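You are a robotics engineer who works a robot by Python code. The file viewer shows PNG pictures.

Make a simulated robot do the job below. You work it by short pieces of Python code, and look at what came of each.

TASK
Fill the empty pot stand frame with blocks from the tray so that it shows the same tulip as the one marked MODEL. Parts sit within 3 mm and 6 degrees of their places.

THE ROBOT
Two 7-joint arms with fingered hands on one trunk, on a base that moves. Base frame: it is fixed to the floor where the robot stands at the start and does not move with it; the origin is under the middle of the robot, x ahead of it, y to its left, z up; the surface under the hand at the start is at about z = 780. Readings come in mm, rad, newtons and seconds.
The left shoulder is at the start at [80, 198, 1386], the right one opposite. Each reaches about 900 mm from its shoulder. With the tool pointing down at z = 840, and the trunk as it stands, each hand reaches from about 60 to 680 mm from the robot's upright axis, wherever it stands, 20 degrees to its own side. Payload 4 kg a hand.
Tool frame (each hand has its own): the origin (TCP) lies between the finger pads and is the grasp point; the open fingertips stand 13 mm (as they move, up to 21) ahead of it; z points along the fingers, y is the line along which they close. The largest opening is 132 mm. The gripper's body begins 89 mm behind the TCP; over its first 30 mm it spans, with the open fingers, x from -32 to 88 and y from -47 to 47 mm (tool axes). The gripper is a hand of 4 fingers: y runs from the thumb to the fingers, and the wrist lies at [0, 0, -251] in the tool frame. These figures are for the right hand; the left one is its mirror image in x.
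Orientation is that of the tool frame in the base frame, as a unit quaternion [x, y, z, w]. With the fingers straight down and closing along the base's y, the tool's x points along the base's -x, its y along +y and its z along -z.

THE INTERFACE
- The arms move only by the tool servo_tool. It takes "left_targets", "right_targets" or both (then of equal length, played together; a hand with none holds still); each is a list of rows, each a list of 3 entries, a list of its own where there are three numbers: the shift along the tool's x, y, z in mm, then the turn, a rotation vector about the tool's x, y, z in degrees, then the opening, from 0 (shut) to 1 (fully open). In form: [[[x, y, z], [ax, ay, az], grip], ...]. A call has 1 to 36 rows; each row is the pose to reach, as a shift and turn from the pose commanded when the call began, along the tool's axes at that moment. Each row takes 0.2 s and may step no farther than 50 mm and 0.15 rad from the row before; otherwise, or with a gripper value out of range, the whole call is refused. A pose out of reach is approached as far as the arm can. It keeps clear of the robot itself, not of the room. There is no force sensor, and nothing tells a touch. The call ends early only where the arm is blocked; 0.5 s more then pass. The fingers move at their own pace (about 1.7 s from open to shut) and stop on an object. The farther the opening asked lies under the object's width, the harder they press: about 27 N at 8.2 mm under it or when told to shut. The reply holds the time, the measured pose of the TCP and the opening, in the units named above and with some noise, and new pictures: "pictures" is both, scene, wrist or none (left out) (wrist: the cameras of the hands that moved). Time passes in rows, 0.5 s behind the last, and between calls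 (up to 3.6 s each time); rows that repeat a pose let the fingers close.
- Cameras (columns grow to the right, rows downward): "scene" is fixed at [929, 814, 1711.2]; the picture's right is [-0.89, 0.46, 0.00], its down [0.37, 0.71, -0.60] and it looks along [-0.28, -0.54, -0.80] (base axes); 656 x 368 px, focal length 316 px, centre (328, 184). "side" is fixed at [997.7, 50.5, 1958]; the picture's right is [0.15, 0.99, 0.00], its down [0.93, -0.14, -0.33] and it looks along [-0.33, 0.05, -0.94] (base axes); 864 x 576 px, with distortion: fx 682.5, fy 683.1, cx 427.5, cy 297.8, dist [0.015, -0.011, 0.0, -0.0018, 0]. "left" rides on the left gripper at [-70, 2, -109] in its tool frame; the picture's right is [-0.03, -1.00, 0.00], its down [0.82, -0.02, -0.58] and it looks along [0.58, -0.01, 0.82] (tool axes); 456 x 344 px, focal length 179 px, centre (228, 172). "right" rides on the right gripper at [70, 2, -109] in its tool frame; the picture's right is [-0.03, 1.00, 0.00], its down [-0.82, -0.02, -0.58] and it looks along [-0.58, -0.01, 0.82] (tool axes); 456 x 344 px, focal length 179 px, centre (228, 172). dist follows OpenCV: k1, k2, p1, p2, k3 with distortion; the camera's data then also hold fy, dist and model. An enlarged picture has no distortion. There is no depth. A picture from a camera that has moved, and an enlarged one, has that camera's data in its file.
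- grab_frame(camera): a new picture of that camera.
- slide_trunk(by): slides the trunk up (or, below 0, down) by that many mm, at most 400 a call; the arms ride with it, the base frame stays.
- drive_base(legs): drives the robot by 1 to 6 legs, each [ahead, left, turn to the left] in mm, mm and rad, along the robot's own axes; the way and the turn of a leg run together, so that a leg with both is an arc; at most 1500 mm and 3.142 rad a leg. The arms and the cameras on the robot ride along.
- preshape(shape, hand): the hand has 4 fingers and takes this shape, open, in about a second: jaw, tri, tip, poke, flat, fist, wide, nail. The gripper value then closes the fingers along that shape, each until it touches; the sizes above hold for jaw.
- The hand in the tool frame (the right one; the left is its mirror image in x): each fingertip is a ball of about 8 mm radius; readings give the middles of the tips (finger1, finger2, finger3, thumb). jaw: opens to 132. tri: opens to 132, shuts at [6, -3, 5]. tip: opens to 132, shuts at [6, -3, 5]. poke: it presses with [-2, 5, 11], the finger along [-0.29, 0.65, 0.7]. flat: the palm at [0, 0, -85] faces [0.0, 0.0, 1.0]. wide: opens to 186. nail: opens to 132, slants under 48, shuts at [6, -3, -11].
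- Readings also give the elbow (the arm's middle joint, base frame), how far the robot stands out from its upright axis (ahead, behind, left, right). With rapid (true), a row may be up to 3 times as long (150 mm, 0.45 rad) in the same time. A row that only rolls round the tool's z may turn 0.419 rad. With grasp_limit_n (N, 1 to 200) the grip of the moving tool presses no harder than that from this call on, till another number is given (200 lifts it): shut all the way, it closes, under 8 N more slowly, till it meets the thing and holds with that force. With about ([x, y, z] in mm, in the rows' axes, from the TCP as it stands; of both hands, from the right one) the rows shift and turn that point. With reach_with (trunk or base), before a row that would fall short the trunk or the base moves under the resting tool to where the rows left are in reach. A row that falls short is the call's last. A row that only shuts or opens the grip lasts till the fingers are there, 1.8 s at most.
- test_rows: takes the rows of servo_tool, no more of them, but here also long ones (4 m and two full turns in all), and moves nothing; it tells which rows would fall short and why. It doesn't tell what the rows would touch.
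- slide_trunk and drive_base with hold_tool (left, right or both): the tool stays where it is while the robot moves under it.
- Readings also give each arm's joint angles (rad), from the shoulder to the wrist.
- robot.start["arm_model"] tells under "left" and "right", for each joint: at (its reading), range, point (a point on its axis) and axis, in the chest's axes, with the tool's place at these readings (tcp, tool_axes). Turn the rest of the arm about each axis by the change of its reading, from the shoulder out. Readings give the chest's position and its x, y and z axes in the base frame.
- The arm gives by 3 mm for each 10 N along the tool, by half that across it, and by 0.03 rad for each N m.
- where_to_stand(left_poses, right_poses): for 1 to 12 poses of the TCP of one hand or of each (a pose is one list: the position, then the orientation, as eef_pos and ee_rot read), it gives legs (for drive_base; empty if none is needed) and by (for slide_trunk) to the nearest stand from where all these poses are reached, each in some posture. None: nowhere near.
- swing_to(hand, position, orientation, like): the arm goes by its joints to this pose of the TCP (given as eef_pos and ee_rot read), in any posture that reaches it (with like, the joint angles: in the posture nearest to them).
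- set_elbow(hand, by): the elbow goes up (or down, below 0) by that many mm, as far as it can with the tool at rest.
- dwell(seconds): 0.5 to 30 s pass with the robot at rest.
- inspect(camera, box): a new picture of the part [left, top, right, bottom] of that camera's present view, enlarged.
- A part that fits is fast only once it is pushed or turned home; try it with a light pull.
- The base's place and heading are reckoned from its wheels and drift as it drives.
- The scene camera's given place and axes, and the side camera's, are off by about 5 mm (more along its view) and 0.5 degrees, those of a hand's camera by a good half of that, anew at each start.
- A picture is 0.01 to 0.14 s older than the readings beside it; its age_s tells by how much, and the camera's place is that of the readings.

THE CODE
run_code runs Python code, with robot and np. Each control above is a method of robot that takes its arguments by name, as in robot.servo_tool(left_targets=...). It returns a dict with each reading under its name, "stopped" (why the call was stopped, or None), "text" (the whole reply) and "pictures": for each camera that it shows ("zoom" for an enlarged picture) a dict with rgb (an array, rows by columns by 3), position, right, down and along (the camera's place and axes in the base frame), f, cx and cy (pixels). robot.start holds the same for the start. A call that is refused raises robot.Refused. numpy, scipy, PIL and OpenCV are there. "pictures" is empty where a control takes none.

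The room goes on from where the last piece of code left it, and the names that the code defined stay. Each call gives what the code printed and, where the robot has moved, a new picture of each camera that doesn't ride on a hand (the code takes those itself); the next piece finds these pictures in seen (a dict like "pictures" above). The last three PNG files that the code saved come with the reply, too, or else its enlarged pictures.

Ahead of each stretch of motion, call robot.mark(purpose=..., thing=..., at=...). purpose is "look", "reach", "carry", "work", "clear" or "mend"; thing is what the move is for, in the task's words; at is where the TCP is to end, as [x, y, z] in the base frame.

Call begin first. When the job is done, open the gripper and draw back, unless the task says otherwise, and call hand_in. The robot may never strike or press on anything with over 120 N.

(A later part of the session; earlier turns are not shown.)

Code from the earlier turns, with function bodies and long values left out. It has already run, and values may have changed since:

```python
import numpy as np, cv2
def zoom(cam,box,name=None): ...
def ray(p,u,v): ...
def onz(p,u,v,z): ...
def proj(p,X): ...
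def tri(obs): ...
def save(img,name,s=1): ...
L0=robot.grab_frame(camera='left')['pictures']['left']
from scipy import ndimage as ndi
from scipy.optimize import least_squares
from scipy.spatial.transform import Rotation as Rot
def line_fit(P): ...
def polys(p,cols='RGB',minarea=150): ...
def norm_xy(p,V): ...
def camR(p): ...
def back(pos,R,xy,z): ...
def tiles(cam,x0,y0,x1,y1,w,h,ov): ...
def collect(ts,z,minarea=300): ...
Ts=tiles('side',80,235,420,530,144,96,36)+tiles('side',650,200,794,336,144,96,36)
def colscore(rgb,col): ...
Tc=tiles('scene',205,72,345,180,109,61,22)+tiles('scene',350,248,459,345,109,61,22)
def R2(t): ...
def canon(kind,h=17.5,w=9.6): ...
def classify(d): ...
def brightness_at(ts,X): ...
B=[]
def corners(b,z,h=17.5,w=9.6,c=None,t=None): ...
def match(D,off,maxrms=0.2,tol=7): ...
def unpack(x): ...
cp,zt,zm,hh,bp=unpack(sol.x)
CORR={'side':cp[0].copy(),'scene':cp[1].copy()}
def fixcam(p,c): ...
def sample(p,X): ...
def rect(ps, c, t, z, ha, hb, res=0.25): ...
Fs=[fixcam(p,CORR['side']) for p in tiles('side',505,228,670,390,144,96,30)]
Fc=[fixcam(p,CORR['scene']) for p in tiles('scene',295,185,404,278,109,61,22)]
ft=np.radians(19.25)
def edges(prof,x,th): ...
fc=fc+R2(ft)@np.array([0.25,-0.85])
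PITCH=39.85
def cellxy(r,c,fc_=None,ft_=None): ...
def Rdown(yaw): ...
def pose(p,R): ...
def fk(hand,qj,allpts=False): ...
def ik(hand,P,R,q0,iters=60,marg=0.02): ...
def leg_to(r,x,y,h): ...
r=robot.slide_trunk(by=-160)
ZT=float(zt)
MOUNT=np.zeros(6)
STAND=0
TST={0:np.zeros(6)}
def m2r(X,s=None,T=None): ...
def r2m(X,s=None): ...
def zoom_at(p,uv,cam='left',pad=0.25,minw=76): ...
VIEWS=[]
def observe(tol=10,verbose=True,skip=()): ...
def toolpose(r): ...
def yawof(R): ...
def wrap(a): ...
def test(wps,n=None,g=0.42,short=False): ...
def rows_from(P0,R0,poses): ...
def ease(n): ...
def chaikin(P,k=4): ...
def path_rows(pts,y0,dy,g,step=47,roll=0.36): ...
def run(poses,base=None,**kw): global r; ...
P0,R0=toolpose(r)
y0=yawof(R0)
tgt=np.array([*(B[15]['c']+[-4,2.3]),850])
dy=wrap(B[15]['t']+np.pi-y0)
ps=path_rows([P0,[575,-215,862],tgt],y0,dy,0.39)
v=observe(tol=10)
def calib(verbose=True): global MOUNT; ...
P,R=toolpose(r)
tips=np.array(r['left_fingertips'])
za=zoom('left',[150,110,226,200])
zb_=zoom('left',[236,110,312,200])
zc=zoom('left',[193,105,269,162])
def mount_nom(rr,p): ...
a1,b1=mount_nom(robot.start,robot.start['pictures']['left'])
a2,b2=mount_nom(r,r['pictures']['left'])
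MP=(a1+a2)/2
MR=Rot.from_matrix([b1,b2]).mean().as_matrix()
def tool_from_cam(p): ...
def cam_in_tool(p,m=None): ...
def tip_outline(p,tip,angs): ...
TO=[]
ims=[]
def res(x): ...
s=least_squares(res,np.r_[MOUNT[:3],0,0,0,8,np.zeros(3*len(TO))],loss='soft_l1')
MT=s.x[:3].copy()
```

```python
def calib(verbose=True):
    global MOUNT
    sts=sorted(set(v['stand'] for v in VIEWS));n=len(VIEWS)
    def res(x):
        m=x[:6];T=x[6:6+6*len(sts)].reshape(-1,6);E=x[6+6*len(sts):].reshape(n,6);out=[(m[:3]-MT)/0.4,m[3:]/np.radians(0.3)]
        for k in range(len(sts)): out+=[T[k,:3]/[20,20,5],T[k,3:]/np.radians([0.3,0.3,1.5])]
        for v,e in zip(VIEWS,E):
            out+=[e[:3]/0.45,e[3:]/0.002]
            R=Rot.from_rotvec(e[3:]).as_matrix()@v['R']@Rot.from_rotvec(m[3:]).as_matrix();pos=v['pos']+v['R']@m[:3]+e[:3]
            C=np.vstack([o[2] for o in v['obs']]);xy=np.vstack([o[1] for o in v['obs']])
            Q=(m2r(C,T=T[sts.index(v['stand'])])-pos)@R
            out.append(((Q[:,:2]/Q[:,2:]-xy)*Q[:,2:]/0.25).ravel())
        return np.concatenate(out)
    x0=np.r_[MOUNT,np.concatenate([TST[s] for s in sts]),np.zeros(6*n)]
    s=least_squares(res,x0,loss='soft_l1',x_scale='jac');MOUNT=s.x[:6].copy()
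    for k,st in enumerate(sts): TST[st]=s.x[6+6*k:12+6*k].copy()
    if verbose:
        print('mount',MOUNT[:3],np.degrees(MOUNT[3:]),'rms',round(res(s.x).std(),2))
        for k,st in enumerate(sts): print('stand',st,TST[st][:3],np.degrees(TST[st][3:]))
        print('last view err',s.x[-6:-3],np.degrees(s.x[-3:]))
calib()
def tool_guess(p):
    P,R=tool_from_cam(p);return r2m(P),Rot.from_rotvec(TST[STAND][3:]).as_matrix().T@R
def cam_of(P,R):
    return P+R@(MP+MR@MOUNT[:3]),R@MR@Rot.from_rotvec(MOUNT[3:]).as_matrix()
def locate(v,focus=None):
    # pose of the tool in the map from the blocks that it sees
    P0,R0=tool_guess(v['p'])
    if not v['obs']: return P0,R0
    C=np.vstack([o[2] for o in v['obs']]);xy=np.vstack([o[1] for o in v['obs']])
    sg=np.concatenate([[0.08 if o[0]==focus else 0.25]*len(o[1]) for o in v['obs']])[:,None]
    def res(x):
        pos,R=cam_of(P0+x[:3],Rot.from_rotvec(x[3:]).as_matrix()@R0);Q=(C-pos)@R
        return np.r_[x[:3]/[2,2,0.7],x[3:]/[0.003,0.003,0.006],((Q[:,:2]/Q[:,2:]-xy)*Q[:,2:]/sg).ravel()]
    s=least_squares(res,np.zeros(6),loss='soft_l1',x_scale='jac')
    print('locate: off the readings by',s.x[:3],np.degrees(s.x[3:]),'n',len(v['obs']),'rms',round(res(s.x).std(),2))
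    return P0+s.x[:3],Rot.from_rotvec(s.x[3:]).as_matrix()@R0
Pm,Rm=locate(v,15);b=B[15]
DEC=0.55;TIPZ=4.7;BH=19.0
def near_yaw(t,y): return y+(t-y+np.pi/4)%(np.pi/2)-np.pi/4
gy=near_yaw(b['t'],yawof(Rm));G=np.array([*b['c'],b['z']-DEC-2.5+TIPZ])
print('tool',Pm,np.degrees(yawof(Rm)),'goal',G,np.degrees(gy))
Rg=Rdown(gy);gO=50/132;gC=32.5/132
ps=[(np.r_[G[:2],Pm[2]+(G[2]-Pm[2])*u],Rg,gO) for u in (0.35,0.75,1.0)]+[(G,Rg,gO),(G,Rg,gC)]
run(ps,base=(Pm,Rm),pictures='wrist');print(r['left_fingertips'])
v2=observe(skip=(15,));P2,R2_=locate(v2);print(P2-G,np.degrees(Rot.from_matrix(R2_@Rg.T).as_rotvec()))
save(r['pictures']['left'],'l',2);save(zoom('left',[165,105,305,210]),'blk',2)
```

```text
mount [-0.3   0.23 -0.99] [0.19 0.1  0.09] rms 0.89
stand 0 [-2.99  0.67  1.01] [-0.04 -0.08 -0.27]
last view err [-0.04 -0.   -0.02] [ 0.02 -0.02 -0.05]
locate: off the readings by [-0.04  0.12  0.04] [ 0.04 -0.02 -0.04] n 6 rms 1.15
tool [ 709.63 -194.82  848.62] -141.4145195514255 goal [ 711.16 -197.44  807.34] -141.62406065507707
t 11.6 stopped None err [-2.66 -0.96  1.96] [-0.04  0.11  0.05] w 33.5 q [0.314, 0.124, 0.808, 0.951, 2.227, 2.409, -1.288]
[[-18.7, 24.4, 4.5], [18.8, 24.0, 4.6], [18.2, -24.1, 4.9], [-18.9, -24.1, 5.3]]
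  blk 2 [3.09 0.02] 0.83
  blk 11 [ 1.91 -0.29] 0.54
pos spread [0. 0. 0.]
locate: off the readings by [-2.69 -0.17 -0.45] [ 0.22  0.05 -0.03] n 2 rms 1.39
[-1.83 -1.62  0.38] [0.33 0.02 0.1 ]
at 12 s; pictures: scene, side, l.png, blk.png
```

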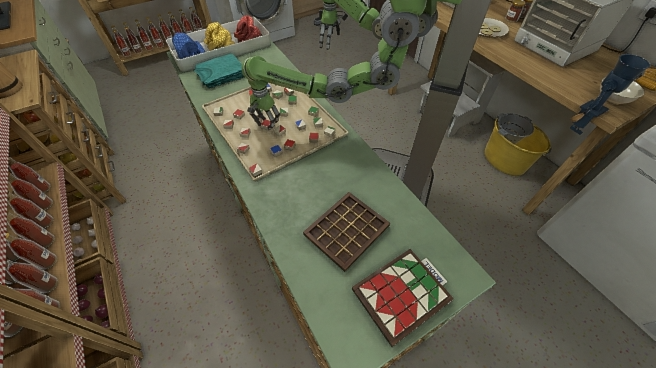

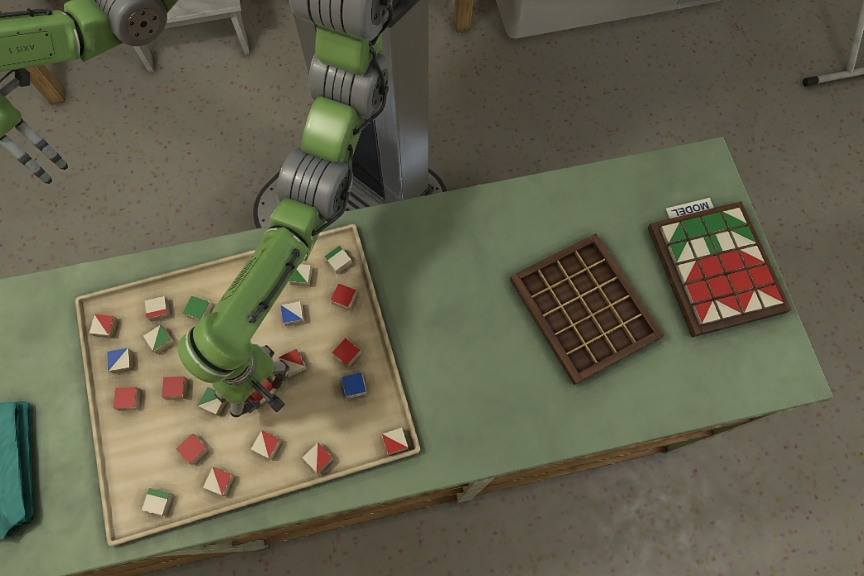

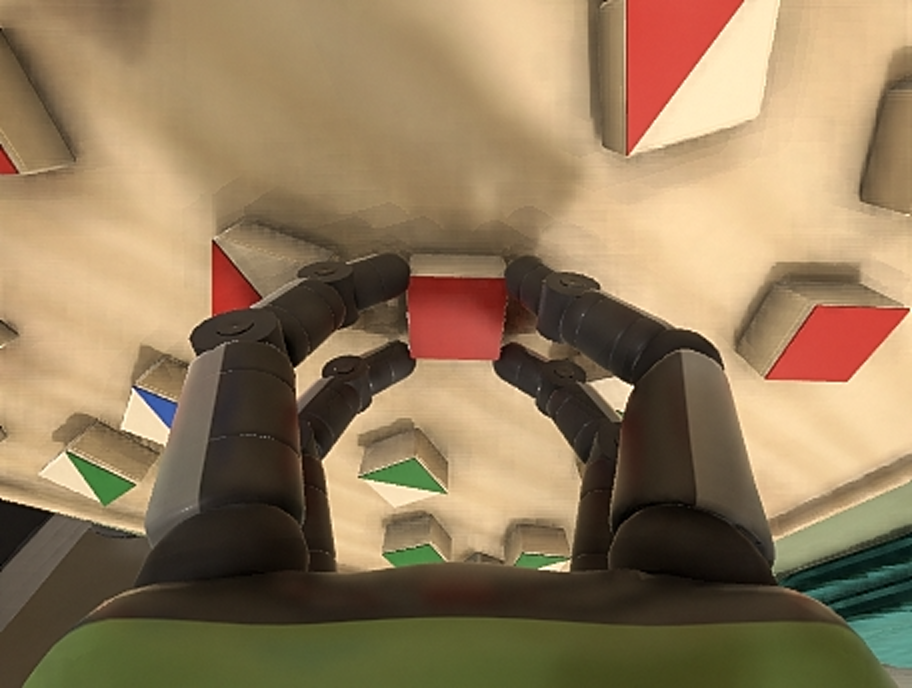

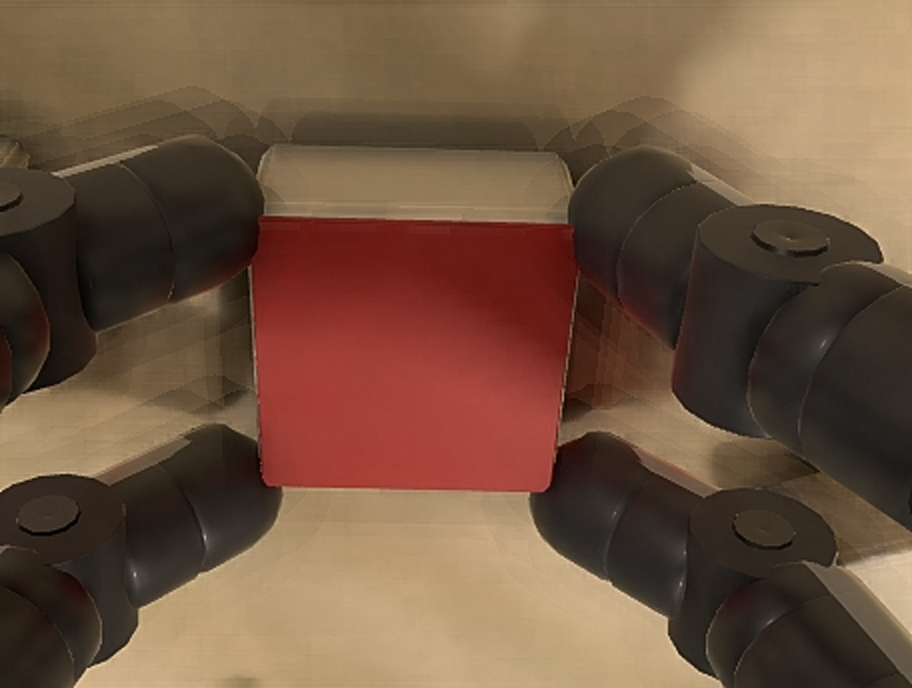

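```python
LIN={'R':np.array([1,-1.15,0.]),'G':np.array([-0.88,1,0.]),'B':np.array([-0.7,0,1.]),'Y':np.array([0,1.,0])}
def prep(ts):
    for p in ts:
        if 'lin' not in p: p['lin']={};p['f32']=cv2.GaussianBlur(p['rgb'].astype(np.float32),(0,0),0.6)
    return ts
def find_edges(ts,pos,R,X,T,N,col,gate):
    """X points (n,3), T tangents, N outward normals; gate in mm. Gives kept indices, measured xy, image normals."""
    Q=(X-pos)@R;ok=Q[:,2]>25;Q=np.where(ok[:,None],Q,1.);xy=Q[:,:2]/Q[:,2:]
    def d(V): q=Q+0.2*V@R;return (q[:,:2]/q[:,2:]-xy)/0.2
    t=d(T);t/=np.linalg.norm(t,axis=1)[:,None]+1e-12;n=np.c_[-t[:,1],t[:,0]];sc=(n*d(N)).sum(1);n*=np.sign(sc)[:,None]
    best=np.full(len(X),-1);bm=np.zeros(len(X))
    for k,p in enumerate(ts):
        H,W=p['rgb'].shape[:2];u=xy[:,0]*p['f']+p['cx'];w=xy[:,1]*p['f']+p['cy']
        m=np.minimum(np.minimum(u,W-u),np.minimum(w,H-w));m=np.where(m>5,np.minimum(m,25)*p['f']+m*1e-3,0);g=m>bm;best[g]=k;bm[g]=m[g]
    I=[];XY=[];NN=[]
    for k,p in enumerate(ts):
        idx=np.where((best==k)&ok)[0]
        if not len(idx): continue
        H,W=p['rgb'].shape[:2];gp=np.maximum(gate*p['f']/Q[idx,2],1.6);G=gp.max()+3.5;oo=np.arange(-G,G+0.01,0.25)
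        uv=xy[idx]*p['f']+[p['cx'],p['cy']];S_=uv[:,None,:]+oo[None,:,None]*n[idx][:,None,:]-0.5
        C=np.stack([ndi.map_coordinates(p['f32'][...,c],[S_[...,1],S_[...,0]],order=1,mode='nearest') for c in range(3)],-1)
        L=C@LIN[col];D=np.zeros_like(L);D[:,4:-4]=L[:,:-8]-L[:,8:];D[np.abs(oo)[None,:]>gp[:,None]]=-1
        for j,i in enumerate(idx):
            a=int(np.argmax(D[j]))
            if a<11 or a>len(oo)-12 or abs(oo[a])>gp[j]-0.3: continue
            ci,co=C[j,a-11:a-7].mean(0),C[j,a+8:a+12].mean(0);hi,lo=ci@LIN[col],co@LIN[col]
            if col=='Y':
                if hi<60 or lo>0.62*hi or not(1.05<ci[0]/ci[1]<1.42) or ci[2]>0.72*ci[1] or co[0]<1.12*co[1]: continue
            elif hi-lo<18 or hi<0.3*ci.max() or lo>0.55*hi: continue
            th=(hi+lo)/2;seg=L[j,a-6:a+7];c=np.where((seg[:-1]>th)&(seg[1:]<=th))[0]
            if len(c)!=1: continue
            c=c[0];o=oo[a-6+c]+0.25*(seg[c]-th)/(seg[c]-seg[c+1]);u=uv[j]+o*n[i]
            if min(u[0],u[1],W-u[0],H-u[1])<4: continue
            I.append(i);XY.append(xy[i]+o*n[i]/p['f']);NN.append(n[i])
    return np.array(I,int),np.array(XY).reshape(-1,2),np.array(NN).reshape(-1,2)
HH=17.38;SW=9.45
def block_samples(kind,camo,n=14,lo=0.1,h=None):
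    """edge samples of the coloured face in the block's own axes (origin: middle of the face); camo = camera in these axes"""
    h=HH if h is None else h
    P=canon(kind,h,SW+2*(h-17.38));c=P.mean(0);X=[];T=[];N=[]
    for i in range(len(P)):
        a,b=P[i],P[(i+1)%len(P)];L=np.linalg.norm(b-a);t=(b-a)/L;nn=np.array([-t[1],t[0]]);nn*=np.sign(nn@(a-c))
        m=n if L>20 else max(3,n//3);l=lo if L>20 else 0.25
        for s in np.linspace(l,1-l,m):
            x=a+s*(b-a);X.append([*x,-DEC if nn@(camo[:2]-x)>0 else 0]);T.append([*t,0]);N.append([*nn,0])
    return np.array(X),np.array(T),np.array(N)
def Rz(t): return Rot.from_rotvec([0,0,t]).as_matrix()
def eres(pos,R,X,xy,n):
    Q=(X-pos)@R;return ((Q[:,:2]/Q[:,2:]-xy)*n).sum(1)*Q[:,2]
def meas_block(ts,pos,R,b,gate,n=14,lo=0.1,Rb=None,cb=None):
    Rb=Rz(b['t']) if Rb is None else Rb;cb=np.array([*b['c'],b['z']]) if cb is None else cb
    X,T,N=block_samples(b['kind'],Rb.T@(pos-cb),n,lo)
    I,xy,nn=find_edges(ts,pos,R,X@Rb.T+cb,T@Rb.T,N@Rb.T,b['col'],gate)
    return X[I],N[I],xy,nn
DIV=2.7;ZD=796.5
def frame_samples(camo,n=5):
    X=[];T=[];N=[];K=[]
    for ax,lines,cells in ((0,np.arange(4)-1.5,np.arange(4)-1.5),(1,np.arange(3)-1.,np.arange(5)-2.)):
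        for l in lines:
            for c in cells:
                for s in np.linspace(-12,12,n):
                    for sg in (1,-1):
                        x=np.zeros(3);x[ax]=l*PITCH+sg*DIV/2;x[1-ax]=c*PITCH+s
                        if sg*(camo[ax]-x[ax])>-1: continue
                        t=np.zeros(3);t[1-ax]=1;nn=np.zeros(3);nn[ax]=sg;X.append(x);T.append(t);N.append(nn)
    return np.array(X),np.array(T),np.array(N)
def meas_frame(ts,pos,R,gate,n=5):
    Rb=Rz(ft);cb=np.array([*fc,ZD]);X,T,N=frame_samples(Rb.T@(pos-cb),n)
    I,xy,nn=find_edges(ts,pos,R,X@Rb.T+cb,T@Rb.T,N@Rb.T,'Y',gate);return X[I],N[I],xy,nn
for i,(rr,cc) in ((27,(2,1)),(43,(3,1))):
    B[i]['c']=B[28]['c']+R2(np.radians(5.9))@np.array([(rr-2)*39.85,-39.85]);B[i]['t']=np.radians(5.9)
CAM0={'side':robot.start['pictures']['side'],'scene':robot.start['pictures']['scene']}
def fixed_pose(nm,c=None):
    c=CORR[nm] if c is None else c;R0=camR(CAM0[nm]);return CAM0[nm]['position']+R0@c[:3],R0@Rot.from_rotvec(c[3:]).as_matrix()
FIX={'side':prep(Ts+Fs),'scene':prep(Tc+Fc)}
E0={}
for nm in FIX:
    pos,R=fixed_pose(nm)
    E0[nm]=([meas_block(FIX[nm],pos,R,b,1.2) for b in B],meas_frame(FIX[nm],pos,R,1.2))
    print(nm,[len(e[0]) for e in E0[nm][0]],len(E0[nm][1][0]))
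    e=E0[nm][1];rs=eres(pos,R,e[0]@Rz(ft).T+[*fc,ZD],e[2],e[3]);print(' frame res',rs.mean(),rs.std())
    rs=np.concatenate([eres(pos,R,e[0]@Rz(b['t']).T+[*b['c'],b['z']],e[2],e[3]) for e,b in zip(E0[nm][0],B)]);print(' blocks res',rs.mean(),rs.std())
# hand camera tiles of the present pose
def hand_tiles(y0=0,y1=290,x0=0,x1=456,w=152,h=115,ov=10): return prep(tiles('left',x0,y0,x1,y1,w,h,ov))
import time;t0=time.time();HT=hand_tiles();print(len(HT),time.time()-t0,HT[0]['f'])
save(HT[5],'t')
```

```text
side [36, 56, 42, 56, 42, 56, 36, 42, 42, 42, 42, 42, 56, 56, 56, 56, 42, 56, 56, 42, 42, 42, 36, 42, 56, 56, 42, 56, 56, 42, 42, 36, 36, 42, 42, 56, 56, 42, 42, 42, 42, 42, 56, 56] 155
 frame res -0.043003908414590425 0.10601507160466189
 blocks res 0.11371676277962257 0.20065829784008027
scene [36, 53, 42, 52, 42, 56, 30, 41, 42, 33, 42, 36, 56, 56, 56, 56, 42, 56, 56, 42, 42, 42, 34, 41, 56, 56, 42, 56, 56, 42, 42, 36, 36, 42, 42, 56, 56, 42, 42, 42, 42, 42, 56, 56] 155
 frame res 0.07882427487449256 0.148091734671747
 blocks res 0.14854716885258826 0.24997747276334875
12 4.6964545249938965 535.8
at 12 s; pictures: t.png
```

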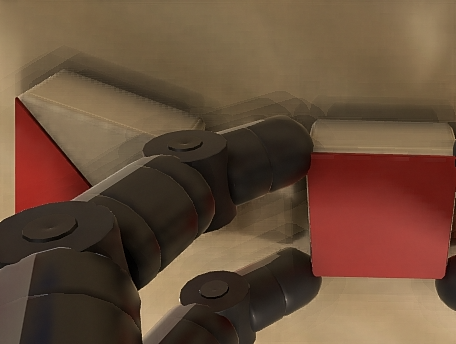

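```python
nB=len(B)
def unp(x): return x[:12].reshape(2,6),x[12],x[13],x[14:16],x[16:18],x[18],x[19:24],x[24:].reshape(nB,3)
def res(x):
    cc,zt_,zm_,eb,yb,dec,F,bp=unp(x);out=[[(zt_-ZT)/0.05,(dec-0.55)/0.15]]
    for k,nm in enumerate(('side','scene')):
        out+=[(cc[k,:3]-CORR[nm][:3])/1.5,(cc[k,3:]-CORR[nm][3:])/0.002];pos,R=fixed_pose(nm,cc[k]);sg=(0.1,0.15)[k]
        for i,(X,N,xy,nn) in enumerate(E0[nm][0]):
            W=(X*[1,1,dec/DEC]+eb[k]*N)@Rz(bp[i,2]).T+[bp[i,0],bp[i,1],zm_ if B[i]['model'] else zt_];out.append(eres(pos,R,W,xy,nn)/sg/2)
        X,N,xy,nn=E0[nm][1];W=(X*F[4]/PITCH+yb[k]*N)@Rz(F[2]).T+[F[0],F[1],F[3]];out.append(eres(pos,R,W,xy,nn)/sg/2)
    out+=[yb/0.03,[(eb[0]-eb[1])/0.1]]
    return np.concatenate(out)
x0=np.r_[CORR['side'],CORR['scene'],ZT,zm,0,0,0,0,0.55,fc,ft,ZD,PITCH,np.array([[*b['c'],b['t']] for b in B]).ravel()]
s=least_squares(res,x0,loss='soft_l1',x_scale='jac');cc,zt_,zm_,eb,yb,dec,F,bp=unp(s.x)
print(res(s.x).std(),cc[:,:3]-[CORR['side'][:3],CORR['scene'][:3]],zt_,zm_,'edge',eb,yb,'dec',dec,'frame',F[:2],np.degrees(F[2]),F[3:])
print('moves',np.abs(bp[:,:2]-[b['c'] for b in B]).max(0),np.degrees(np.abs(bp[:24,2]-[b['t'] for b in B[:24]]).max()))
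M=np.array([bp[i,:2] for i in range(24,44)]);tm=np.angle(np.exp(4j*bp[24:,2]).mean())/4;Lc=(M-M.mean(0))@R2(tm)
idx=np.round(Lc/39.85-[0,0.5])+[0,0.5];print('model pitch',(Lc*idx).sum(0)/(idx**2).sum(0),np.degrees(tm),'dev',(Lc-idx*(Lc*idx).sum()/(idx**2).sum()).std(0))
```

```text
0.35667296712632 [[ 0.13  0.16  3.38]
 [-0.34  1.15  2.26]] 805.6977138608867 808.0349586503702 edge [-0.13 -0.17] [ 0.07 -0.01] dec 0.3342885110469025 frame [650.53 389.62] 19.211323179053714 [796.9   39.71]
moves [3.07 4.5 ] 0.18008387896743583
model pitch [39.73 39.72] 5.946418418178161 dev [0.03 0.04]
at 12 s; pictures: none, as the robot has not moved
```

```python
res0=res;old=np.array([b['c'] for b in B[:24]])
def res(x): return np.r_[res0(x),((unp(x)[-1][:24,:2]-old)/0.3).ravel()]
s=least_squares(res,s.x,loss='soft_l1',x_scale='jac');cc,zt_,zm_,eb,yb,dec,F,bp=unp(s.x)
print(res(s.x).std(),cc[:,:3]-[CORR['side'][:3],CORR['scene'][:3]],zt_,zm_,'edge',eb,yb,'dec',dec,'frame',F[:2],np.degrees(F[2]),F[3:])
CORR={'side':cc[0].copy(),'scene':cc[1].copy()};fc=F[:2].copy();ft=F[2];ZD=F[3];PITCH=F[4];ZM=zm_;DEC=0.4;HH=17.3;EB={'side':eb[0]+0.08,'scene':eb[1]+0.08}
for i,b in enumerate(B): b['c']=bp[i,:2].copy();b['t']=bp[i,2];b['z']=ZM if b['model'] else ZT
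def locate_e(ts,p,use_frame=False,focus=None,rmax=330,verbose=True,init=None,skip=()):
    P0,R0=tool_guess(p);x=np.zeros(6) if init is None else np.r_[init[0]-P0,Rot.from_matrix(init[1]@R0.T).as_rotvec()]
    for gate in ((4.5,1.5,0.7) if init is None else (2.0,0.7)):
        pos,R=cam_of(P0+x[:3],Rot.from_rotvec(x[3:]).as_matrix()@R0);W=[];XY=[];NN=[];SG=[];cnt={}
        for i,b in enumerate(B):
            if b['where']=='hand' or i in skip or np.linalg.norm(np.r_[b['c'],b['z']]-pos)>rmax: continue
            X,N,xy,nn=meas_block(ts,pos,R,b,gate)
            if len(X)<5: continue
            W.append(X@Rz(b['t']).T+[*b['c'],b['z']]);XY.append(xy);NN.append(nn);cnt[i]=len(X)
            dist=np.linalg.norm(np.r_[b['c'],b['z']]-pos);SG.append(np.full(len(X),(0.15 if i==focus else 0.3)*max(1,dist/150)))
        if use_frame:
            X,N,xy,nn=meas_frame(ts,pos,R,gate,7);W.append(X@Rz(ft).T+[*fc,ZD]);XY.append(xy);NN.append(nn);SG.append(np.full(len(X),0.25));cnt['frame']=len(X)
        if not W: print('no landmarks');return P0,R0
        W,XY,NN,SG=map(np.concatenate,(W,XY,NN,SG))
        def f(x):
            pos,R=cam_of(P0+x[:3],Rot.from_rotvec(x[3:]).as_matrix()@R0);return np.r_[x[:3]/[3,3,2],x[3:]/[0.006,0.006,0.012],eres(pos,R,W,XY,NN)/SG]
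        x=least_squares(f,x,loss='cauchy',f_scale=max(1,gate/1.5),x_scale=[1,1,1,.005,.005,.005]).x
    rs=f(x)[6:]*SG
    if verbose: print('locate: off readings',x[:3],np.degrees(x[3:]),cnt,'mad',round(np.median(np.abs(rs)),3))
    return P0+x[:3],Rot.from_rotvec(x[3:]).as_matrix()@R0
def held(ts,b,Rb,cb,tiltsd=0.02,zsd=1.5,verbose=True,gates=(3.5,1.2,0.6)):
    # pose of the held block's coloured face in the tool frame
    pos,R=cam_of(np.zeros(3),np.eye(3));x=np.zeros(6)
    for gate in gates:
        X,N,xy,nn=meas_block(ts,pos,R,b,gate,24,0.14,Rot.from_rotvec(x[3:]).as_matrix()@Rb,cb+x[:3])
        def f(x): return np.r_[x[:3]/[3,3,zsd],x[3:]/[tiltsd,tiltsd,0.05],eres(pos,R,X@(Rot.from_rotvec(x[3:]).as_matrix()@Rb).T+cb+x[:3],xy,nn)/0.1]
        s=least_squares(f,x,loss='cauchy',f_scale=max(1,gate/0.6),x_scale=[1,1,1,.02,.02,.02]);x=s.x
    sd=np.sqrt(np.diag(np.linalg.inv(s.jac.T@s.jac)))
    if verbose: print('held at',cb+x[:3],'turned',np.degrees(x[3:]),'n',len(X),'mad',round(np.median(np.abs(f(x)[6:]))*0.1,3),'sd',sd[:3],np.degrees(sd[3:]))
    return Rot.from_rotvec(x[3:]).as_matrix()@Rb,cb+x[:3]
B[15]['where']='hand';pnow=r['pictures']['left']
Pm,Rm=locate_e(HT,pnow);print(Pm-G,np.degrees(Rot.from_matrix(Rm@Rg.T).as_rotvec()))
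b=B[15];Rb0=Rg.T@Rz(b['t']);zb6=prep([zoom('left',[190,120,266,190])])
Rb,cb=held(zb6,b,Rb0,np.array([0,0,1.7]))
Rb,cb=held(HT,b,Rb0,np.array([0,0,1.7]))
print('block now',Pm+Rm@cb,'was',b['c'],b['z'])
```

```text
0.3638710531320478 [[-2.1  -1.85  0.14]
 [ 0.98 -0.91  0.47]] 805.6940800829462 807.901600971635 edge [-0.09 -0.13] [ 0.08 -0.01] dec 0.3348866824209611 frame [648.1  388.17] 19.210320499142167 [796.8   39.84]
locate: off readings [-1.62  0.59 -0.18] [-0.06  0.07  0.06] {1: 32, 2: 42, 4: 15, 8: 29, 11: 42, 18: 56, 19: 25} mad 0.116
[-0.75 -0.85  0.65] [0.05 0.04 0.19]
held at [-1.67  0.08  2.23] turned [-0.12  1.04  0.3 ] n 94 mad 0.01 sd [0.06 0.02 0.1 ] [0.29 0.13 0.12]
held at [-1.59  0.09  2.38] turned [-0.2   1.08  0.28] n 96 mad 0.019 sd [0.07 0.02 0.11] [0.3  0.14 0.13]
block now [ 711.59 -197.23  805.61] was [ 711.13 -197.45] 805.6944912260454
at 12 s; pictures: 168_zoom.png
```

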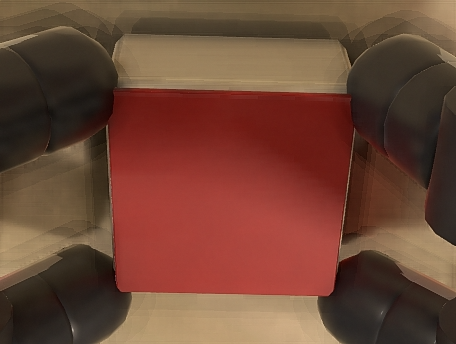

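```python
def draw_block(z,pos,R,Rb,cb,kind,W=18.0,Hb=19.4,s=2):
    im=cv2.resize(z['rgb'],None,fx=s,fy=s,interpolation=cv2.INTER_CUBIC)
    def pr(X):
        Q=(X@Rb.T+cb-pos)@R;return (Q[:,:2]/Q[:,2:]*z['f']+[z['cx'],z['cy']])*s-0.5
    P=canon(kind,HH,SW-0.16)
    for X,c in ((np.c_[P,np.zeros(len(P))],(0,255,255)),(np.c_[canon('full',W),np.full(4,-Hb)],(0,0,255))):
        cv2.polylines(im,[np.round(pr(X)*16).astype(np.int32)],True,c,1,cv2.LINE_AA,4)
    return im
pos,R=cam_of(Pm,Rm);ims=[]
for i,box in ((19,[285,28,361,85]),(18,[362,125,456,196])):
    z=zoom('left',box);b=B[i];ims.append(np.hstack([cv2.resize(z['rgb'],None,fx=2,fy=2,interpolation=cv2.INTER_CUBIC),draw_block(z,pos,R,Rz(b['t']),np.r_[b['c'],b['z']],b['kind'])]))
    print(i,Rz(b['t']).T@(pos-np.r_[b['c'],b['z']]),z['f'])
save(np.vstack(ims),'cmp')
pos,R=cam_of(np.zeros(3),np.eye(3));save(draw_block(zb6[0],pos,R,Rb,cb,'full',s=3),'held')
```

```text
19 [ 10.12  59.38 111.67] 1074.8
18 [ 74.19 148.22 111.67] 867.9
at 12 s; pictures: cmp.png, held.png
```

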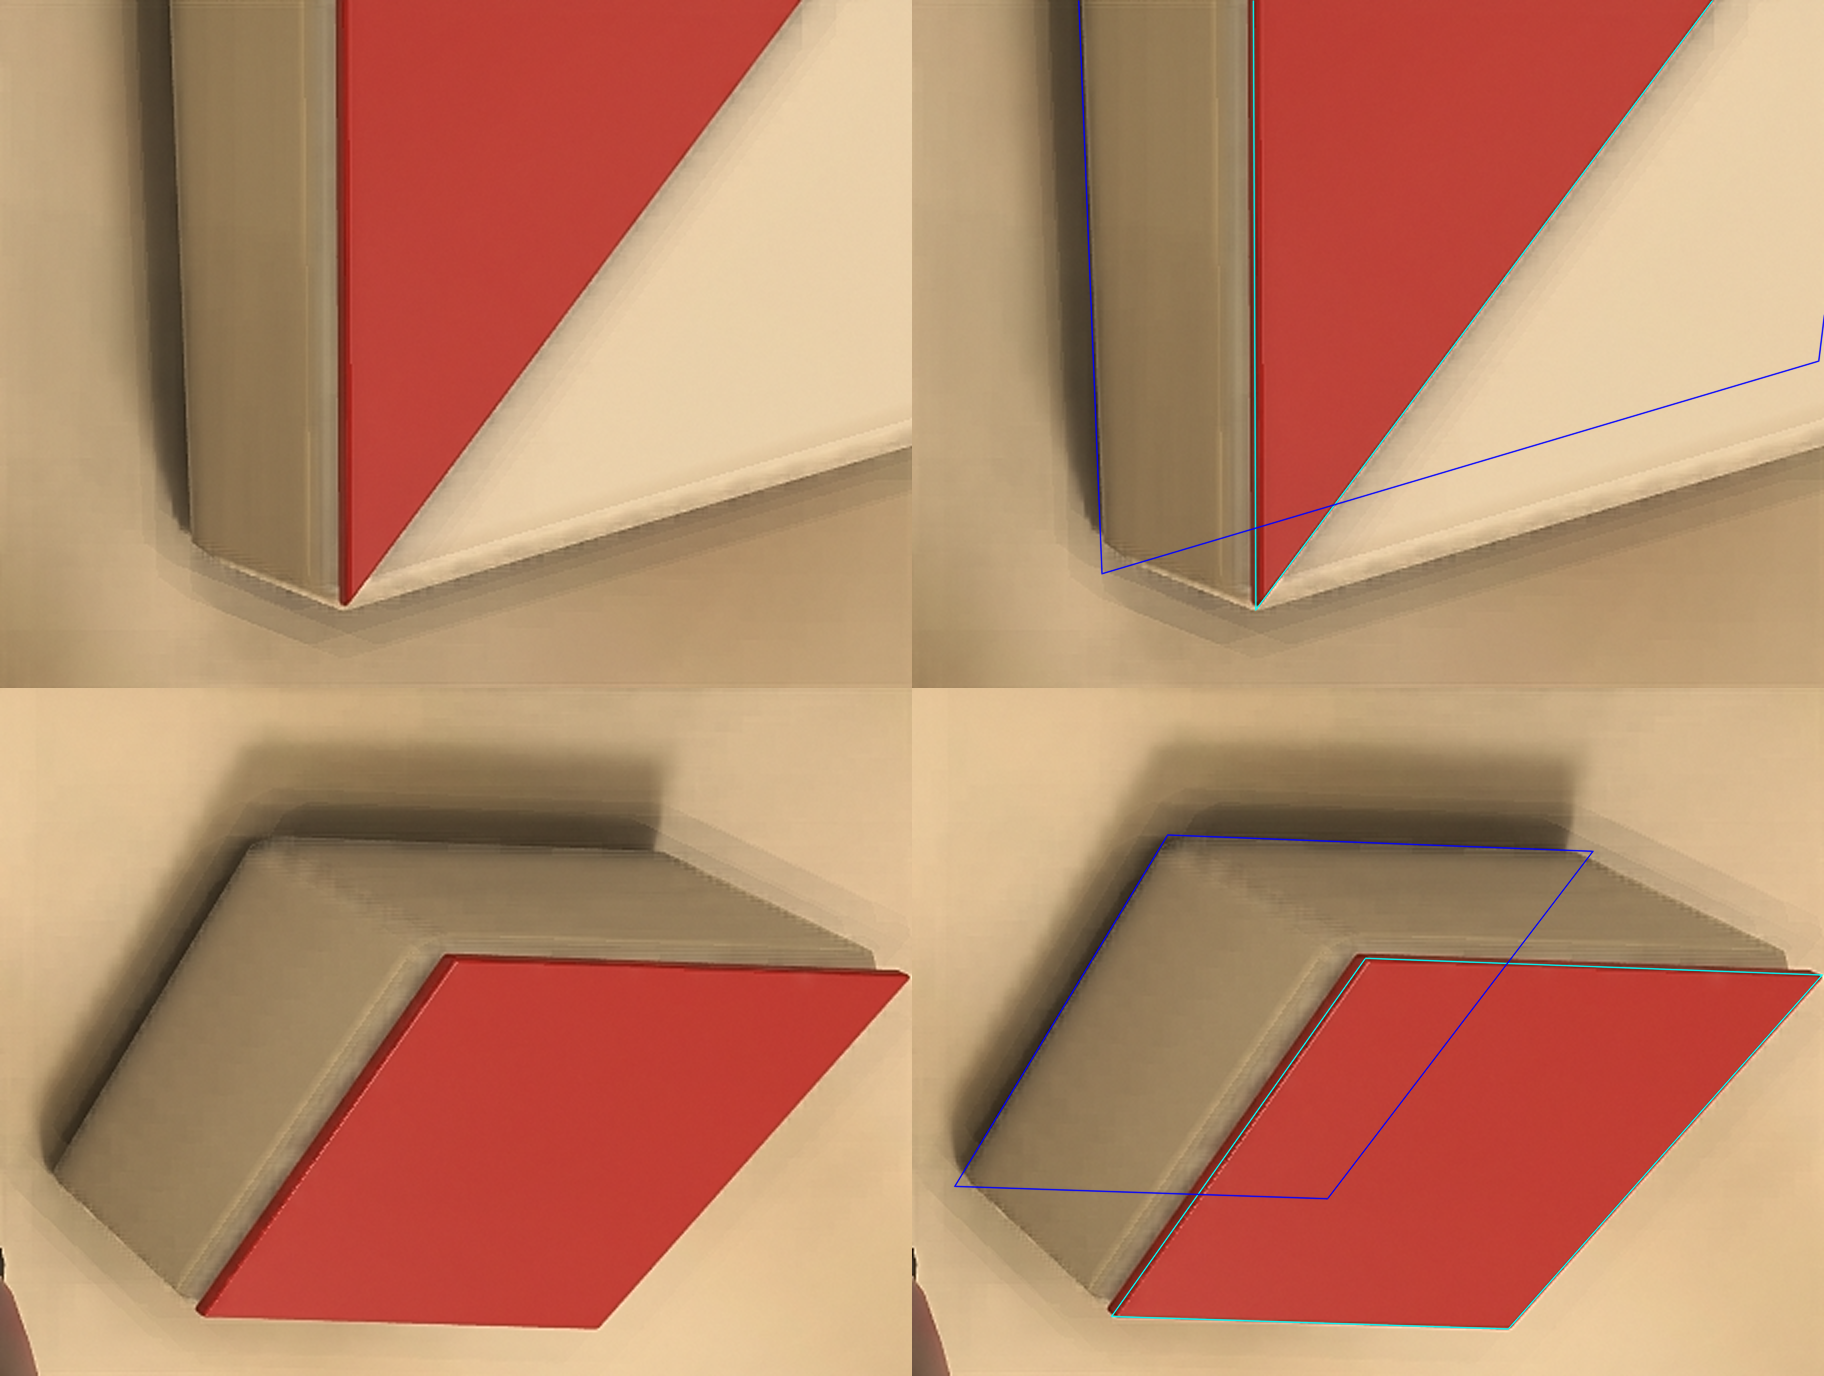

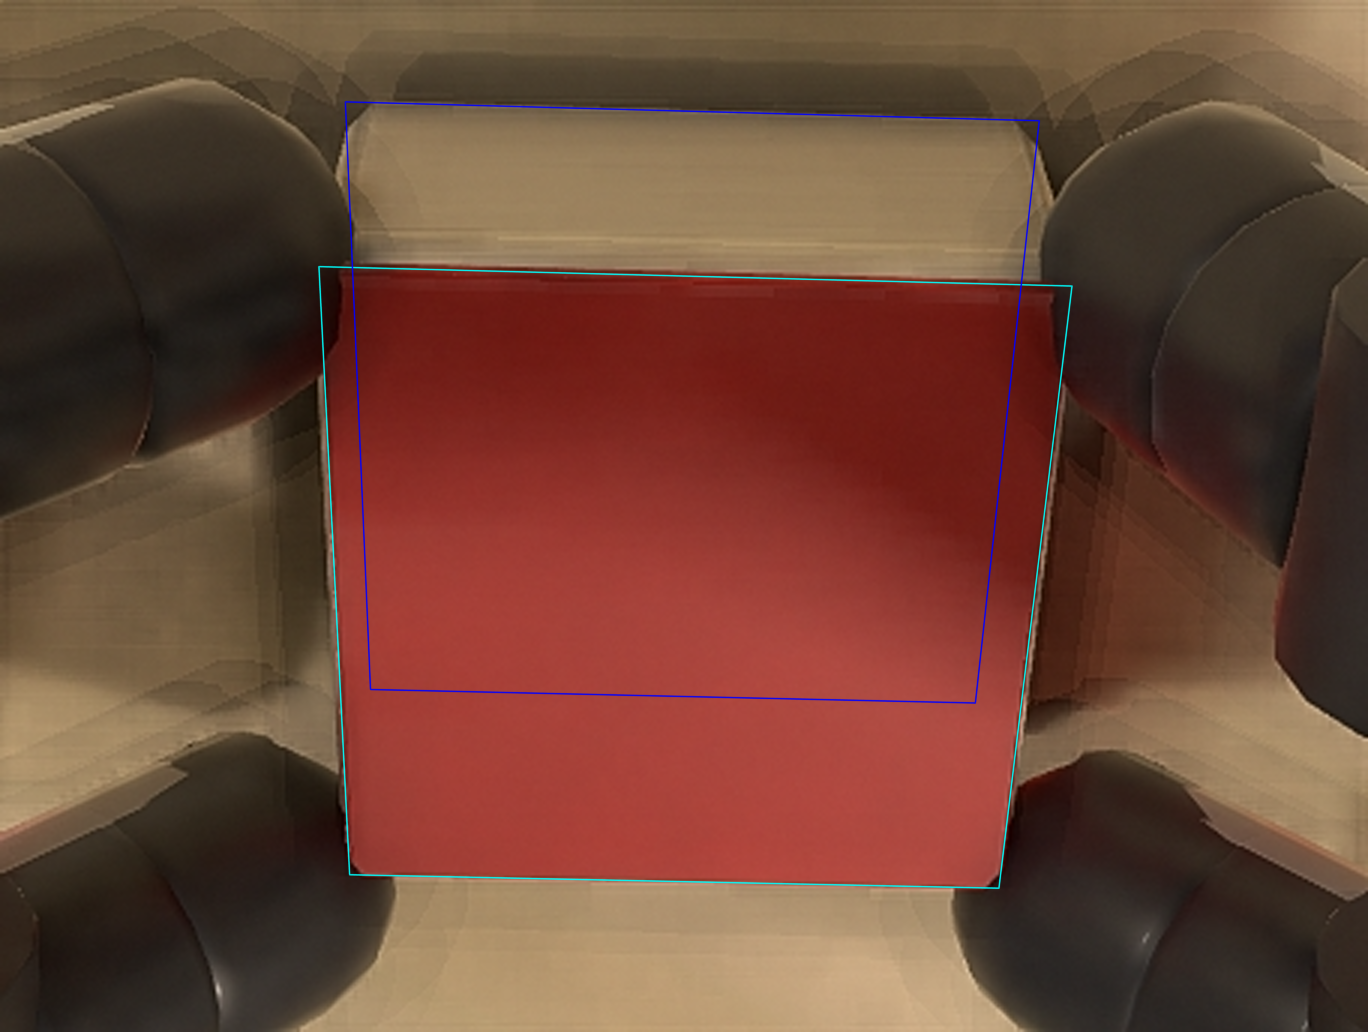

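```python
pv=VIEWS[1]['p'];b15=dict(B[15]);prep([zc])
Pv,Rv=locate(VIEWS[1],15)
Rb1=Rv.T@Rz(b15['t']);cb1=Rv.T@(np.r_[b15['c'],b15['z']]-Pv);print('expected',cb1)
for DEC in (0.4,0.8,1.1):
    print(DEC);held([zc],b15,Rb1,cb1,zsd=3);held(zb6,b15,Rb0,np.array([0,0,1.7]));print('   tool tilt in map',np.degrees(Rot.from_matrix(Rg.T@Rm).as_rotvec()))
```

```text
locate: off the readings by [-0.04  0.12  0.04] [ 0.04 -0.02 -0.04] n 6 rms 1.15
expected [ 0.46 -2.9  42.93]
0.4
held at [ 0.4  -2.92 42.63] turned [-0.02  0.29  0.  ] n 96 mad 0.009 sd [0.06 0.02 0.13] [0.33 0.16 0.11]
held at [-1.67  0.08  2.23] turned [-0.12  1.04  0.3 ] n 94 mad 0.01 sd [0.06 0.02 0.1 ] [0.29 0.13 0.12]
   tool tilt in map [-0.07 -0.   -0.19]
0.8
held at [ 0.49 -2.91 42.64] turned [ 0.01 -0.2  -0.01] n 96 mad 0.01 sd [0.06 0.02 0.13] [0.33 0.16 0.11]
held at [-1.55  0.09  2.24] turned [-0.08  0.55  0.28] n 95 mad 0.01 sd [0.06 0.02 0.1 ] [0.29 0.13 0.12]
   tool tilt in map [-0.07 -0.   -0.19]
1.1
held at [ 0.57 -2.91 42.65] turned [ 0.05 -0.58 -0.02] n 96 mad 0.01 sd [0.06 0.02 0.13] [0.33 0.16 0.11]
held at [-1.46  0.09  2.24] turned [-0.06  0.18  0.27] n 95 mad 0.011 sd [0.06 0.02 0.1 ] [0.29 0.13 0.13]
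   tool tilt in map [-0.07 -0.   -0.19]
at 12 s; pictures: none, as the robot has not moved
```

```python
DEC=0.65;BW=18.0;BR=1.6;BH=20.6
LIN['W']=np.array([0.3,0.5,0.2])
def bottom_samples(camo,n=16,span=12):
    X=[];T=[];N=[]
    for k in range(4):
        nn=np.array([np.cos(k*np.pi/2),np.sin(k*np.pi/2),0]);t=np.array([-nn[1],nn[0],0]);c=nn*(BW-BR)+[0,0,-(BH-BR)]
        dx=(camo-c)@nn;dz=camo[2]-c[2]
        if dx<22: continue
        a=np.arctan2(dx,dz)-BR/np.hypot(dx,dz);x=c+BR*(nn*np.cos(a)-np.array([0,0,np.sin(a)]))
        for s_ in np.linspace(-span,span,n): X.append(x+s_*t);T.append(t);N.append(nn)
    return np.array(X).reshape(-1,3),np.array(T).reshape(-1,3),np.array(N).reshape(-1,3)
def find_lum(ts,pos,R,X,T,N,gate,ratio=0.85):
    # bright inside, darker outside
    I=[];XY=[];NN=[]
    for i in range(len(X)):
        def pr(x): q=(x-pos)@R;return q[:2]/q[2],q[2]
        xy,dep=pr(X[i]);t=pr(X[i]+0.2*T[i])[0]-xy;t/=np.linalg.norm(t);n=np.array([-t[1],t[0]]);n*=np.sign(n@(pr(X[i]+0.2*N[i])[0]-xy))
        for p in sorted(ts,key=lambda p:-p['f']):
            uv=xy*p['f']+[p['cx'],p['cy']];H,W=p['rgb'].shape[:2]
            if min(uv[0],uv[1],W-uv[0],H-uv[1])<8: continue
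            gp=max(gate*p['f']/dep,1.6);oo=np.arange(-gp-3.5,gp+3.5,0.25);S_=uv+oo[:,None]*n-0.5
            C=np.stack([ndi.map_coordinates(p['f32'][...,c],[S_[:,1],S_[:,0]],order=1,mode='nearest') for c in range(3)],-1);L=C@LIN['W']
            D=np.full(len(L),-1.);D[4:-4]=L[:-8]-L[8:];D[np.abs(oo)>gp]=-1;a=int(np.argmax(D))
            if a<11 or a>len(oo)-12: break
            hi,lo=L[a-10:a-6].mean(),L[a+7:a+11].mean()
            if lo>ratio*hi: break
            th=(hi+lo)/2;seg=L[a-6:a+7];c=np.where((seg[:-1]>th)&(seg[1:]<=th))[0]
            if len(c)==1:
                c=c[0];o=oo[a-6+c]+0.25*(seg[c]-th)/(seg[c]-seg[c+1]);I.append(i);XY.append(xy+o*n/p['f']);NN.append(n)
            break
    return np.array(I,int),np.array(XY).reshape(-1,2),np.array(NN).reshape(-1,2)
def bottom_res(ts,Rb,cb,pos,R):
    camo=Rb.T@(pos-cb);X,T,N=bottom_samples(camo);I,xy,nn=find_lum(ts,pos,R,X@Rb.T+cb,T@Rb.T,N@Rb.T,1.5)
    rs=eres(pos,R,X[I]@Rb.T+cb,xy,nn)
    for k in np.unique(np.round(N[I],2),axis=0):
        m=(np.abs(N[I]-k)<0.02).all(1);print('   side',k,'angle',round(np.degrees(np.arctan2(camo@k-16.4,camo[2]+19)),1),'model minus seen',round(np.median(rs[m]),2),m.sum())
pos,R=cam_of(np.zeros(3),np.eye(3))
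Ra,ca=held([zc],b15,Rb1,cb1,tiltsd=0.001,zsd=3);bottom_res([zc],Ra,ca,pos,R)
Ra,ca=held(zb6,b15,Rb0,np.array([0,0,1.7]));bottom_res(zb6,Ra,ca,pos,R)
for i in (18,19,11):
    b=B[i];Ra,ca=held(HT,b,Rm.T@Rz(b['t']),Rm.T@(np.r_[b['c'],b['z']]-Pm),tiltsd=0.001,zsd=0.3);bottom_res(HT,Ra,ca,pos,R)
```

```text
held at [ 0.46 -2.92 42.64] turned [ 0. -0. -0.] n 96 mad 0.009 sd [0.05 0.02 0.1 ] [0.06 0.05 0.08]
   side [1. 0. 0.] angle 17.7 model minus seen -0.02 16
held at [-1.6   0.09  2.23] turned [-0.1   0.73  0.29] n 94 mad 0.01 sd [0.06 0.02 0.1 ] [0.29 0.13 0.12]
   side [1. 0. 0.] angle 21.2 model minus seen -0.07 16
held at [   6.36 -145.29    2.31] turned [ 0.25 -0.04 -0.11] n 96 mad 0.017 sd [0.1  0.19 0.15] [0.07 0.09 0.11]
   side [0. 1. 0.] angle 45.0 model minus seen 0.29 16
   side [1. 0. 0.] angle 23.9 model minus seen -0.07 15
held at [-78.35 -57.82   2.23] turned [ 0.   -0.   -0.04] n 43 mad 0.006 sd [0.06 0.13 0.3 ] [0.06 0.06 0.12]
   side [0. 1. 0.] angle 18.3 model minus seen -0.05 14
held at [106.97  26.13   6.16] turned [0.   0.   0.01] n 72 mad 0.022 sd [0.34 0.05 0.24] [0.06 0.06 0.14]
   side [0. 1. 0.] angle 43.5 model minus seen -0.48 16
   side [1. 0. 0.] angle 33.8 model minus seen 0.29 6
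at 12 s; pictures: none, as the robot has not moved
```

```python
def held(ts,b,Rb,cb,tiltsd=0.02,zsd=1.5,verbose=True,gates=(3.5,1.2,0.6),bottom=True):
    pos,R=cam_of(np.zeros(3),np.eye(3));x=np.zeros(6);nb=0
    for gi,gate in enumerate(gates):
        Rc=Rot.from_rotvec(x[3:]).as_matrix()@Rb;cc=cb+x[:3]
        X,N,xy,nn=meas_block(ts,pos,R,b,gate,24,0.14,Rc,cc)
        if bottom and gi>=1:
            Xb,Tb,Nb=bottom_samples(Rc.T@(pos-cc));I,xyb,nb_=find_lum(ts,pos,R,Xb@Rc.T+cc,Tb@Rc.T,Nb@Rc.T,gate);nb=len(I)
            X=np.vstack([X,Xb[I]]);xy=np.vstack([xy,xyb]);nn=np.vstack([nn,nb_])
        def f(x): return np.r_[x[:3]/[3,3,zsd],x[3:]/[tiltsd,tiltsd,0.05],eres(pos,R,X@(Rot.from_rotvec(x[3:]).as_matrix()@Rb).T+cb+x[:3],xy,nn)/0.1]
        s=least_squares(f,x,loss='cauchy',f_scale=max(1,gate/0.6),x_scale=[1,1,1,.02,.02,.02]);x=s.x
    Rn=Rot.from_rotvec(x[3:]).as_matrix()@Rb;cn=cb+x[:3]
    if verbose: print('held top',cn,'bottom',cn-BH*Rn[:,2],'turned',np.degrees(x[3:]),'n',len(X),nb,'mad',round(np.median(np.abs(f(x)[6:]))*0.1,3))
    return Rn,cn
def shoulder():
    c=np.array(r['chest position']);A=np.array(r['chest axes']);return r2m(c+78*A[0]+198*A[1])
def transit(P0,y0,P1,dy,g,zc=850,rmin=410,step=47,rise=(12,30),g0=None):
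    sh=shoulder()[:2];a,b=P0[:2],P1[:2]
    # bow the way outward where the straight line passes too near the shoulder
    u=np.linspace(0,1,101)[:,None];d=b-a;n=np.array([-d[1],d[0]])/np.linalg.norm(d);n*=np.sign(n@((a+b)/2-sh))
    ra,rb=np.linalg.norm(a-sh),np.linalg.norm(b-sh)
    for bow in np.arange(0,400,5):
        C=a+u*d+4*u*(1-u)*bow*n;need=np.minimum(rmin,np.minimum(ra+(rmin-ra+1)*u[:,0]*2.5*(ra<rmin),rb+(rmin-rb+1)*(1-u[:,0])*2.5*(rb<rmin)))
        if (np.linalg.norm(C-sh,axis=1)>=need-1.5).all(): break
    s=np.r_[0,np.cumsum(np.linalg.norm(np.diff(C,axis=0),axis=1))];L=s[-1];n=4
    while True:
        w=np.ones(n);w[0]=0.1;w[1]=0.55;w[-1]=0.2;w[-2]=0.6;e=np.cumsum(w)/w.sum();m=1/w.sum()
        w2=np.ones(n);w2[0]=0.2;w2[-1]=0.4;e2=np.cumsum(w2)/w2.sum()
        if m*L<=step and abs(dy)/w2.sum()<=0.143: break
        n+=1
    ps=[(np.r_[a,min(zc,P0[2]+rise[0])],Rdown(y0),g if g0 is None else g0)] if rise else []
    for k in range(n):
        z=zc
        if rise and k==0: z=min(zc,P0[2]+rise[1])
        if k>=n-3: z=min(z,P1[2]+(zc-P1[2])*(0.8,0.4,0)[k-(n-3)]) if zc>P1[2] else P1[2]
        ps.append((np.array([np.interp(e[k]*L,s,C[:,0]),np.interp(e[k]*L,s,C[:,1]),z]),Rdown(y0+e2[k]*dy),g))
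    return ps
def run(poses,base,check=True,**kw):
    global r
    rows=rows_from(base[0],base[1],poses)
    if check and len(poses)>8:
        t=robot.test_rows(left_targets=rows)['text'].split('\n')[0]
        if 'every row' not in t: raise RuntimeError(t)
    r=robot.servo_tool(left_targets=rows,pictures='wrist',**kw)
    print('t',r['time'],'rows',len(rows),'stopped',r['stopped'],'w',r['left_width'],'q',r['left_joint angles'],'chest z',r['chest position'][2])
    if r['stopped']: print(r['text'])
    return r
Rb,cb=held(zb6,B[15],Rb0,np.array([0,0,1.7]));Rb15,cb15=Rb,cb
REL={(0,0):0,(0,3):-90,(1,0):180,(1,1):90,(1,2):-90,(1,3):90,(2,0):0,(2,3):-90,(4,0):180,(4,1):90,(4,2):180,(4,3):90}
def tool_for(cell,tb,Rb,cb,zbot):
    # tool pose that holds the block level with heading tb, its underside's middle at height zbot over the cell
    Rt=Rz(tb)@Rb.T;top=np.r_[cellxy(*cell),zbot+BH];return top-Rt@cb,Rt
cell=(2,2);tb=ft+np.radians(90)
Pt,Rt=tool_for(cell,tb,Rb,cb,812);y0=yawof(Rm);dy=wrap(yawof(Rt)-y0);print(Pt,np.degrees(dy))
ps=transit(Pm,y0,Pt,dy,gC)
robot.mark(purpose='carry',thing='red block to the pot stand frame',at=[float(a) for a in m2r([*Pt[:2],818])])
run(ps,(Pm,Rm));print(r['left_fingertips'])
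HT=hand_tiles();Pm,Rm=locate_e(HT,r['pictures']['left'],True);print('off goal',Pm-Pt,np.degrees(Rot.from_matrix(Rm@Rt.T).as_rotvec()))
zb6=prep([zoom('left',[190,120,266,190])]);Rb,cb=held(zb6,B[15],Rb,cb)
save(r['pictures']['left'],'l',2)
```

```text
held top [-1.67  0.08  2.12] bottom [-1.46  0.14 22.72] turned [-0.14  0.59  0.31] n 110 16 mad 0.016
[642.18 405.42 834.7 ] 70.95941306338332
t 15.5 rows 17 stopped None w 34.3 q [1.648, 0.218, 0.846, 0.815, 2.234, 2.398, -1.375] chest z 1245.1
[[-18.7, 24.4, 4.5], [18.8, 23.6, 4.4], [18.4, -22.5, 4.0], [-18.9, -24.1, 5.3]]
locate: off readings [-0.73 -1.87  0.14] [-0.04  0.06 -0.03] {'frame': 112} mad 0.036
off goal [2.75 0.14 0.81] [-0.59 -0.03  0.1 ]
held top [-2.22 -0.08  1.89] bottom [-2.1  -0.06 22.49] turned [ 0.1  -0.23 -0.16] n 112 16 mad 0.017
at 15 s; pictures: scene, side, l.png
```

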